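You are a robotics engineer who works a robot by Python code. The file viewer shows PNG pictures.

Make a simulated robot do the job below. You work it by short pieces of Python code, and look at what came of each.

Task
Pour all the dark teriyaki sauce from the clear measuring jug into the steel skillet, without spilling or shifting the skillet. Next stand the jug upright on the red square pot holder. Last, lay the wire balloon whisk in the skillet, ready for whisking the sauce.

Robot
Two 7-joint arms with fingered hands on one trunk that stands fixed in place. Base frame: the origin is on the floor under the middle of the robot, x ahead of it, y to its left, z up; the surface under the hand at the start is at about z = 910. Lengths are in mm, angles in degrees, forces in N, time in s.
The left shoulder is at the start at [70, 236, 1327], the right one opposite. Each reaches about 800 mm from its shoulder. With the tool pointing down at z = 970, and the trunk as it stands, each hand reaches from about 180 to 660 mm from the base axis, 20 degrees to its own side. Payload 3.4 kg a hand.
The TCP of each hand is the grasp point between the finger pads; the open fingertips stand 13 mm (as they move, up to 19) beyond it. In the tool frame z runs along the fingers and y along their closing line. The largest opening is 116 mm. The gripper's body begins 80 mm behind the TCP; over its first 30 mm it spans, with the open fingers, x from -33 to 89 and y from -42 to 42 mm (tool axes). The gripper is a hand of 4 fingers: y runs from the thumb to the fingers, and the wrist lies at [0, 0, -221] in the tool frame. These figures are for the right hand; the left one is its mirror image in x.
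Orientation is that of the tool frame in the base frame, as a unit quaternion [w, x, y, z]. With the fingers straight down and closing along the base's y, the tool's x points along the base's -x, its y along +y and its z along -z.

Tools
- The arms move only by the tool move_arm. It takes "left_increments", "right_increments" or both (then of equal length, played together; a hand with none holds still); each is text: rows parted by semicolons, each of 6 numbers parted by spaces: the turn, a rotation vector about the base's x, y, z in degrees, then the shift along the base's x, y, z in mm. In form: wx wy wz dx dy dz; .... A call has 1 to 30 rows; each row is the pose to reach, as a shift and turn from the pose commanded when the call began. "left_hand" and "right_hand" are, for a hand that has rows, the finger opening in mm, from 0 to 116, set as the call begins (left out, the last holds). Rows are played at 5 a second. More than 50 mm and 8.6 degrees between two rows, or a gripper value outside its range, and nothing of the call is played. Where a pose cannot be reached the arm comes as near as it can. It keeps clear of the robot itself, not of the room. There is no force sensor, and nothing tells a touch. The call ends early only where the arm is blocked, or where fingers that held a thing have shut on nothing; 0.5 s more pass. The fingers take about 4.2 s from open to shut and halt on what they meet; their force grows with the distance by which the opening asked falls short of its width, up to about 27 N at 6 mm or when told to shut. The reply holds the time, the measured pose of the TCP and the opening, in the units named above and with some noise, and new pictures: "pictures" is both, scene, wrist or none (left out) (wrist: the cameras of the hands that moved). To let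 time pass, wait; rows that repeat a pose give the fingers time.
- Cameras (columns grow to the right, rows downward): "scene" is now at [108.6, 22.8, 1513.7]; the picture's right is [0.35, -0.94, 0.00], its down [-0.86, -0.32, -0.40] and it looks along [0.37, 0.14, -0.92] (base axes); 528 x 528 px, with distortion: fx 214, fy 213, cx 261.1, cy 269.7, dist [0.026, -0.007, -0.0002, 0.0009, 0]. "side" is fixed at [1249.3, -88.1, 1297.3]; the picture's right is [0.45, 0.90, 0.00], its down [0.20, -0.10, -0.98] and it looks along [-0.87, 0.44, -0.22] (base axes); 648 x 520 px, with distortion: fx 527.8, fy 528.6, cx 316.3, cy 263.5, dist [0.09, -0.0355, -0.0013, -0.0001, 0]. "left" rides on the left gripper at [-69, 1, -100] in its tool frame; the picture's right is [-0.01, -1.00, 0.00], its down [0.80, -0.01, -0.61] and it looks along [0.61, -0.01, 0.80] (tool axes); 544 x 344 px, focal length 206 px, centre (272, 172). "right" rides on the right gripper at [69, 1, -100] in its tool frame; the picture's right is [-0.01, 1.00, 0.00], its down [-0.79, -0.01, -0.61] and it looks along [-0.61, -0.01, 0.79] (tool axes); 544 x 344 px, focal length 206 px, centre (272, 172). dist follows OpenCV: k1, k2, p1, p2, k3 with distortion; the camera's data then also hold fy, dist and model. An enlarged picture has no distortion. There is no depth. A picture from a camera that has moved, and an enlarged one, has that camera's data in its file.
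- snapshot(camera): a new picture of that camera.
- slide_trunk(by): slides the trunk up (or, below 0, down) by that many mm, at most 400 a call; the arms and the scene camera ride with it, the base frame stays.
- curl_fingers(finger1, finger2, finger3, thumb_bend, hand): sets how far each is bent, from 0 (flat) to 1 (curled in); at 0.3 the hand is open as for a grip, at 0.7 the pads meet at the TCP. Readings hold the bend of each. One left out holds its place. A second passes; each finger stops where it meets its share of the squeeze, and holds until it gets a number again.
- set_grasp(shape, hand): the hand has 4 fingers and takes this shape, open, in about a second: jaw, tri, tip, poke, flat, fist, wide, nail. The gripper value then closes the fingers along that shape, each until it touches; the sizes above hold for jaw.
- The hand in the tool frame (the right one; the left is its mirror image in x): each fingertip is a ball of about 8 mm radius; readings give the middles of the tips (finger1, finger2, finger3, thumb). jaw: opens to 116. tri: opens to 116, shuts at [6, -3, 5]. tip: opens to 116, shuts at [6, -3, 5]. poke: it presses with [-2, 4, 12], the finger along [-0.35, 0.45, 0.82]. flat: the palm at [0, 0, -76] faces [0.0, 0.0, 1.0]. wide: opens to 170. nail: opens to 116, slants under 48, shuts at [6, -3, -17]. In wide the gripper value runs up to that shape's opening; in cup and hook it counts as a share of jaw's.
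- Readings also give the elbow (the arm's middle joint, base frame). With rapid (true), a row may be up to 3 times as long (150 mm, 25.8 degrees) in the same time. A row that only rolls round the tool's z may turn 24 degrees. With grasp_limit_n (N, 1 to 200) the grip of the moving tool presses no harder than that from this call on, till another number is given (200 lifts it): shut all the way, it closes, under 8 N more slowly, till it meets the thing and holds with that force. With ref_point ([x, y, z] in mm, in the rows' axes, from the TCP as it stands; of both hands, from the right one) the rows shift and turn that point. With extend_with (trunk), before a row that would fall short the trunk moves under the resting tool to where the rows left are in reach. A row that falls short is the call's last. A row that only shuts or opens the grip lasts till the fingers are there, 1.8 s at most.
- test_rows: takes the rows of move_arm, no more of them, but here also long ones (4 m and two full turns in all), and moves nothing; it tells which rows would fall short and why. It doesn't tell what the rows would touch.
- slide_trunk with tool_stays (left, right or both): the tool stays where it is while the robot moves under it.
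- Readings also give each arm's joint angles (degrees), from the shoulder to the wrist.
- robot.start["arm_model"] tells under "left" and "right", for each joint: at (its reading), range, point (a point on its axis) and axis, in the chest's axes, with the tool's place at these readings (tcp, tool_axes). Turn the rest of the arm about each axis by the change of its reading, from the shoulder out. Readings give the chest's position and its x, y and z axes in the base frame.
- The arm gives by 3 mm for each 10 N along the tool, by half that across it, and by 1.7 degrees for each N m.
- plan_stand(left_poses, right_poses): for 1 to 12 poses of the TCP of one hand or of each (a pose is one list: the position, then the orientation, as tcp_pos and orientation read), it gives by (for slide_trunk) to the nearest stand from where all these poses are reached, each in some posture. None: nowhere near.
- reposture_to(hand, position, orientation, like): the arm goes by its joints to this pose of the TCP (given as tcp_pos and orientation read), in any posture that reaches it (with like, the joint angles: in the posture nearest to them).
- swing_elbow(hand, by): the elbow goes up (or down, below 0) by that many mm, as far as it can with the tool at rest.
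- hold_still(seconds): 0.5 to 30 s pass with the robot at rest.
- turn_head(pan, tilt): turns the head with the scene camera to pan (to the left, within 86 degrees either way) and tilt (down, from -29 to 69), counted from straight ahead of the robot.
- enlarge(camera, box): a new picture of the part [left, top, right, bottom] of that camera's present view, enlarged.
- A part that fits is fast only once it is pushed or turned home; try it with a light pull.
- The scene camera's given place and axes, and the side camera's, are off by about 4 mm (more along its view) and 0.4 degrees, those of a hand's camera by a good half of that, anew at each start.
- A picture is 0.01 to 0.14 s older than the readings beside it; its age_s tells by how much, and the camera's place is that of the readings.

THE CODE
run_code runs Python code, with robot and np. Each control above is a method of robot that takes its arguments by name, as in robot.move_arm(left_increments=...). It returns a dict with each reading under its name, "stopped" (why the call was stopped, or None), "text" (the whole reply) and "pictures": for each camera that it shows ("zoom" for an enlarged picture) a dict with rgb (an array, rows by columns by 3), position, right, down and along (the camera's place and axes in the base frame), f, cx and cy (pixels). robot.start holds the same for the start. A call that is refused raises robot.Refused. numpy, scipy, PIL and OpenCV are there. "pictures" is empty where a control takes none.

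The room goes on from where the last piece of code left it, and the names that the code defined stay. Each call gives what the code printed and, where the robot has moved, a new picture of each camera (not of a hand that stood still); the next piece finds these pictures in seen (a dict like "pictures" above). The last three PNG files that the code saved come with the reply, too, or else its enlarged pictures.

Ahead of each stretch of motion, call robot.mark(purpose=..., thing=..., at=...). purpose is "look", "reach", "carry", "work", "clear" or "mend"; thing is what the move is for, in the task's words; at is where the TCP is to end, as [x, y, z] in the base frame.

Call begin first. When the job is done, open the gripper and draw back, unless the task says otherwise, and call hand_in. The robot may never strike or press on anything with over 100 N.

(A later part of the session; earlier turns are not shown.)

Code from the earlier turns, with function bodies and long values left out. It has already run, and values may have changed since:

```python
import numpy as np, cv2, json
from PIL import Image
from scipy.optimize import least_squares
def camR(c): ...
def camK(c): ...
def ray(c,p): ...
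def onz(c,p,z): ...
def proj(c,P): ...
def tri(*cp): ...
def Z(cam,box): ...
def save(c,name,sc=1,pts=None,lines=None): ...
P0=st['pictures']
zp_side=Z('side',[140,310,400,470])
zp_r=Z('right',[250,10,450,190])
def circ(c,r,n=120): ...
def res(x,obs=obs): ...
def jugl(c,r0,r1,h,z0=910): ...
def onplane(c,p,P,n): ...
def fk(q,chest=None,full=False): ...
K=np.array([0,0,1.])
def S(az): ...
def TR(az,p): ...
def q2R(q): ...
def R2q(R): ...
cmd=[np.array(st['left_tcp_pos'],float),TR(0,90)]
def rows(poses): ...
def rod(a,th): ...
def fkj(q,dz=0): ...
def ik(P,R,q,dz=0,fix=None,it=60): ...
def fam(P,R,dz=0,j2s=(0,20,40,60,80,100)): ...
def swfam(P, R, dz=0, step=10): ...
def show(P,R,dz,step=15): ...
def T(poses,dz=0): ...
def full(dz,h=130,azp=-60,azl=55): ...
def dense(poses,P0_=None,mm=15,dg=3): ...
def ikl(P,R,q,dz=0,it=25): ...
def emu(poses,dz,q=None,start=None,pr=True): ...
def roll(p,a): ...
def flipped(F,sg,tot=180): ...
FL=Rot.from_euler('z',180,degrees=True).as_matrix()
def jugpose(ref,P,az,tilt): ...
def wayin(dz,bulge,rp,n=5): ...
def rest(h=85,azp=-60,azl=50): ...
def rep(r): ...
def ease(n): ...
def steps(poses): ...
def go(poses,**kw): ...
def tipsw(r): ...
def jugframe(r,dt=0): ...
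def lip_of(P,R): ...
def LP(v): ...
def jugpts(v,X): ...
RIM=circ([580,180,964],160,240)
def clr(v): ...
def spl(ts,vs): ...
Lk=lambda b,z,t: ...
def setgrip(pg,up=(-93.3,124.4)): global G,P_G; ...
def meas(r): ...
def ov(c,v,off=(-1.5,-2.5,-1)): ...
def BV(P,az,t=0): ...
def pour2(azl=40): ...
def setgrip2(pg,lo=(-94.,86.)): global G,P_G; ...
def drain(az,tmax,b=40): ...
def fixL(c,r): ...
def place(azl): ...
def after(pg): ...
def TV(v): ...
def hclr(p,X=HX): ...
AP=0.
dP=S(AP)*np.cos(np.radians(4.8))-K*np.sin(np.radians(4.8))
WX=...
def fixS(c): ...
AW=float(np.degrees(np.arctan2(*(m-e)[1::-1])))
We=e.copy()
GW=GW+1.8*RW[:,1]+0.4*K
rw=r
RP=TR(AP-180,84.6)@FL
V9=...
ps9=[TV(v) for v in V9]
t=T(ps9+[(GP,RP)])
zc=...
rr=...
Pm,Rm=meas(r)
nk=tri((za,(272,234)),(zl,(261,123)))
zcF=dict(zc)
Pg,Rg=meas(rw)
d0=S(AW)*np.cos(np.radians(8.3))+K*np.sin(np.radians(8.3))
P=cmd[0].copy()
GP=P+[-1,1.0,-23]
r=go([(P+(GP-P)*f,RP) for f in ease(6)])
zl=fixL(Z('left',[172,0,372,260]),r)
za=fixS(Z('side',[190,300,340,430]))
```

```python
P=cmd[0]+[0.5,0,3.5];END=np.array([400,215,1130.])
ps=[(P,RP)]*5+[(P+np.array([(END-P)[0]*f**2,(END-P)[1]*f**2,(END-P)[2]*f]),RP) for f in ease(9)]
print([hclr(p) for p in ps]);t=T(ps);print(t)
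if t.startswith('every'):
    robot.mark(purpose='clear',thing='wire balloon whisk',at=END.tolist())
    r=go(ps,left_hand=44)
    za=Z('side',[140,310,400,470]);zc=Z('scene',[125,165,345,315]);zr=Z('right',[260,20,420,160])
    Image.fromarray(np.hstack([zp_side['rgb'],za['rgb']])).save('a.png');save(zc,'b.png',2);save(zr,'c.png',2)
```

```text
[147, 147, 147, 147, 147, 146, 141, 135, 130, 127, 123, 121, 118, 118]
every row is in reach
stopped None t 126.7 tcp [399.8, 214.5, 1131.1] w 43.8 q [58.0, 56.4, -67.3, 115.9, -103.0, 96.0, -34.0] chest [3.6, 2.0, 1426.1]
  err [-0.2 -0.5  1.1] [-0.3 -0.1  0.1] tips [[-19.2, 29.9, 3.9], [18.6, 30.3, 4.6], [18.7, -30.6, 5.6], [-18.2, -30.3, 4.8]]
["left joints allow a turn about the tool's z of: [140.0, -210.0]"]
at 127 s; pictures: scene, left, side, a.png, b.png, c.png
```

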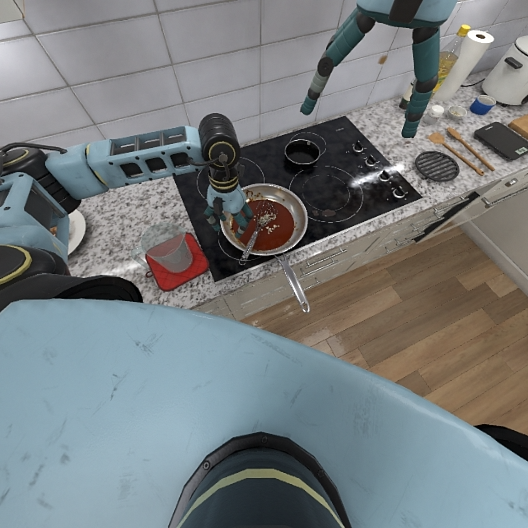

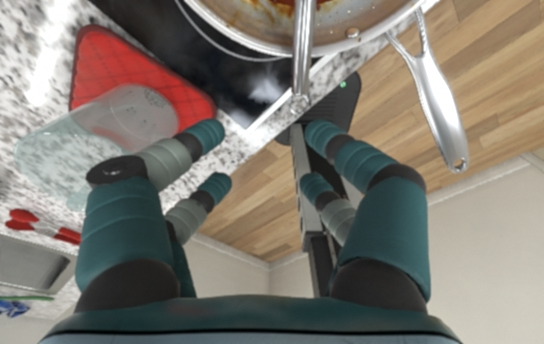

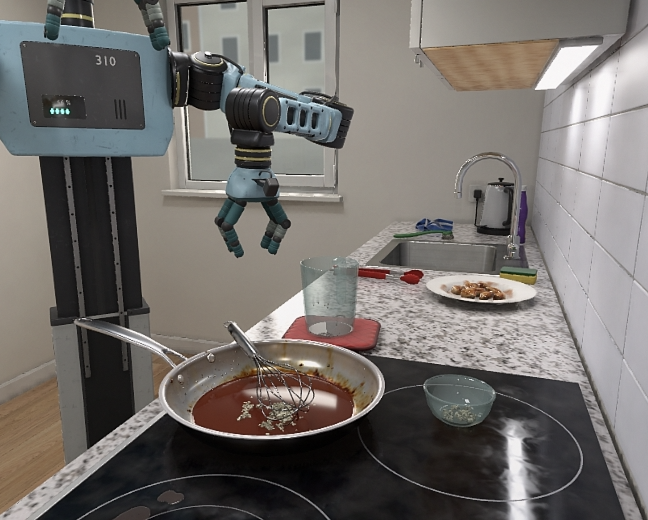

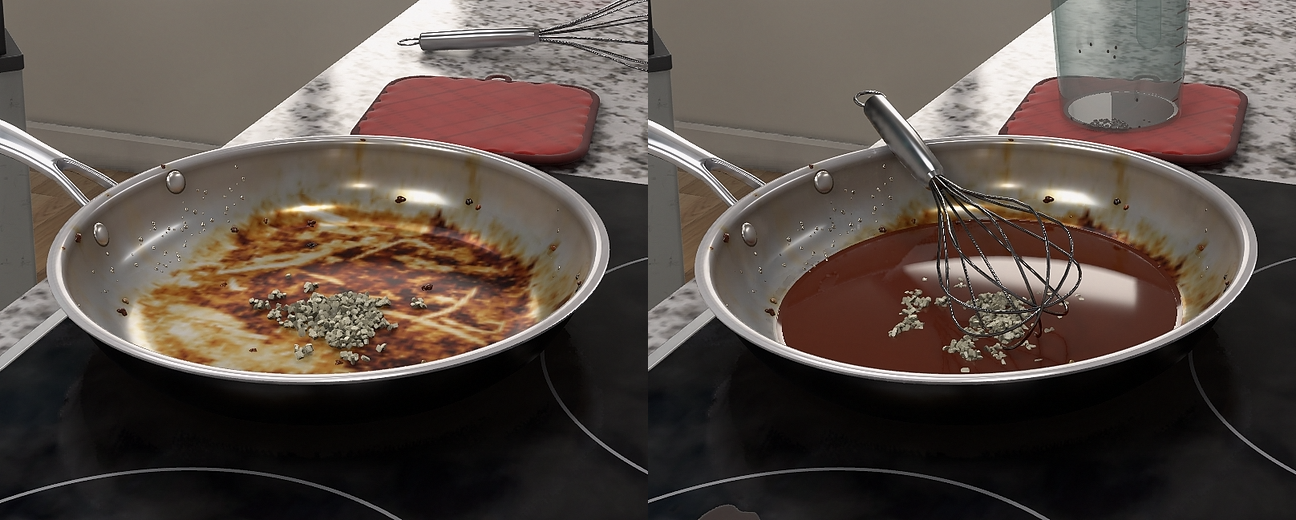

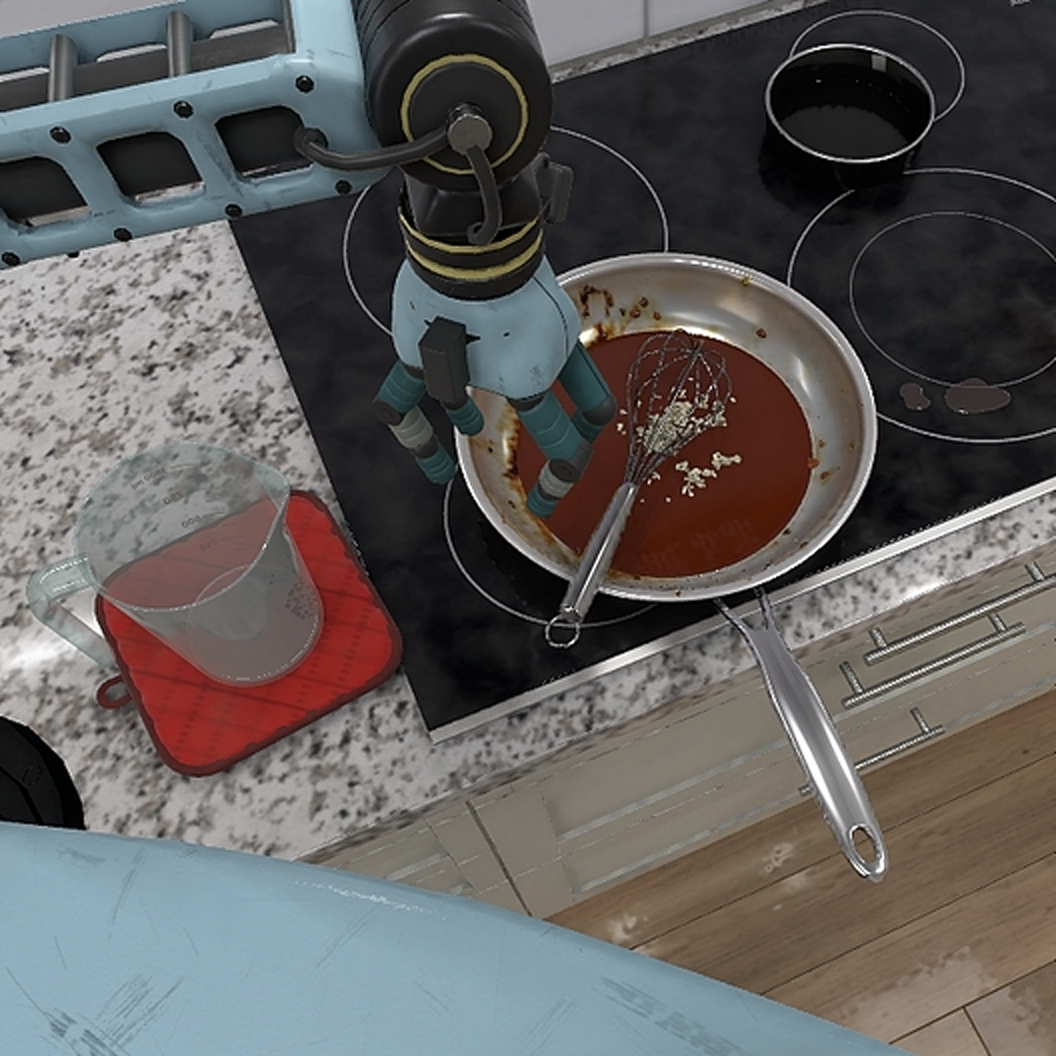

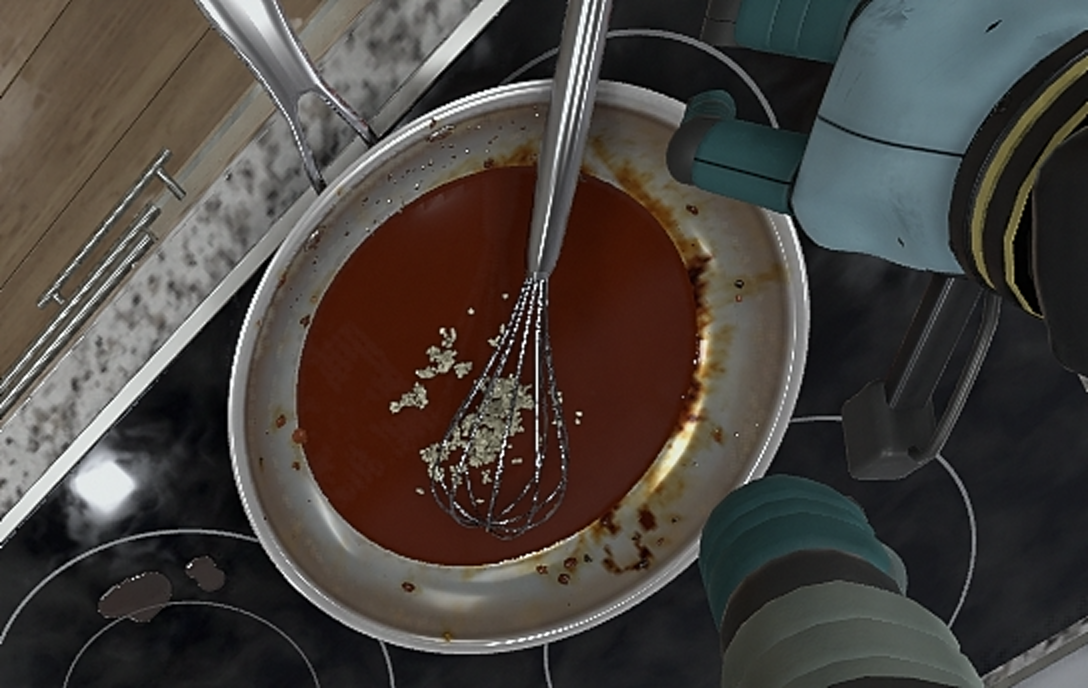

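```python
zb=Z('side',[140,310,400,470]);s=robot.snapshot(camera='side')['pictures']['side']
Image.fromarray(np.hstack([za['rgb'],zb['rgb']])).save('a.png');Image.fromarray(np.hstack([P0['side']['rgb'],s['rgb']])).save('b.png')
```

```text
at 127 s; pictures: a.png, b.png
```

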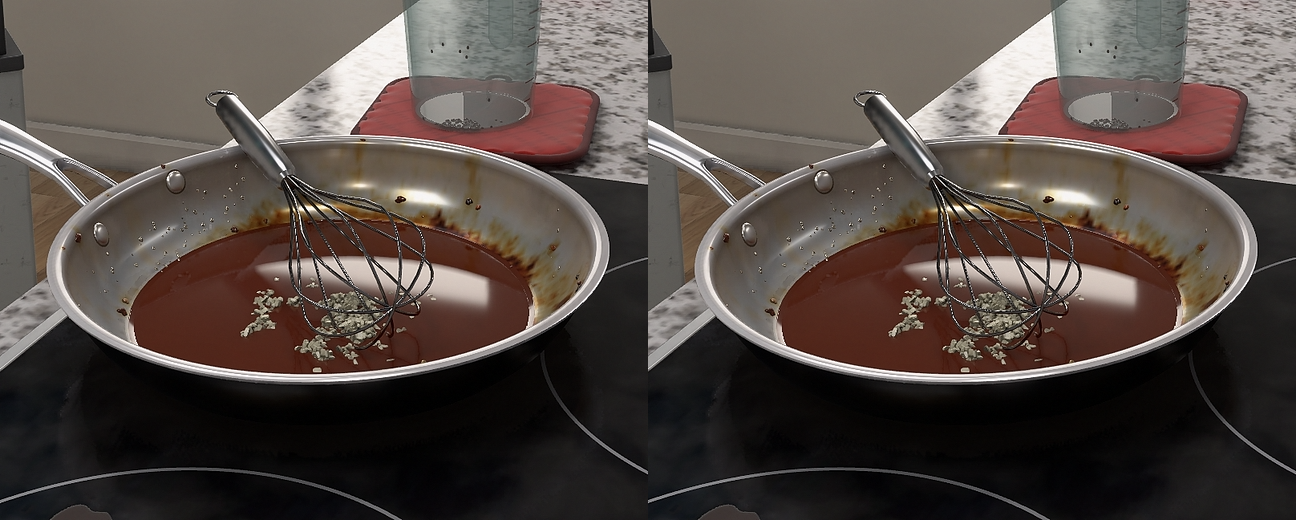

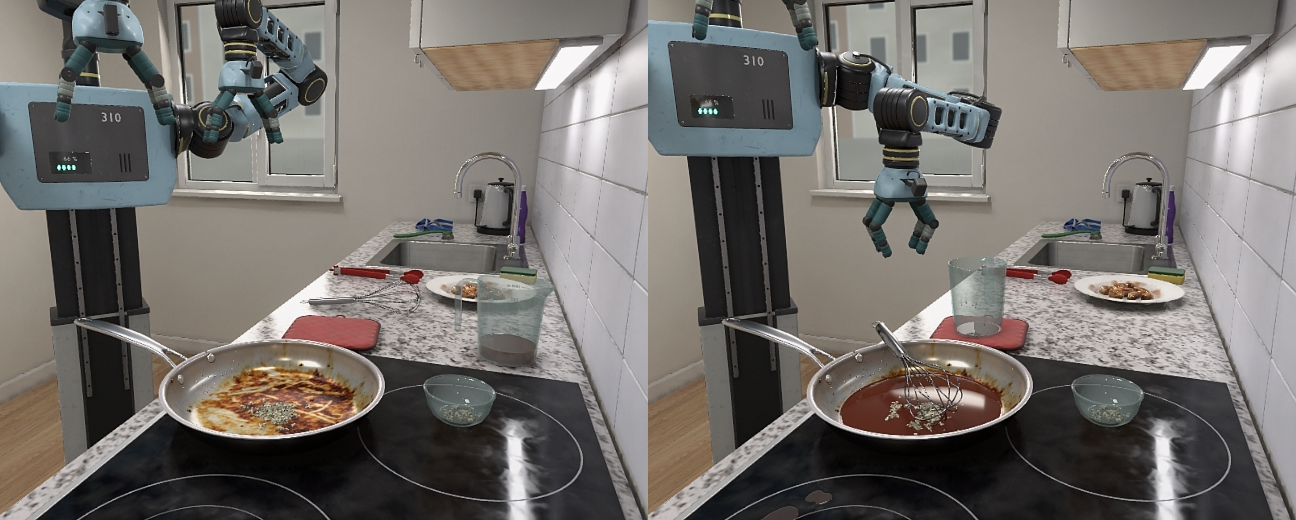

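Request:
hand_in()

```text
Handed in.
```

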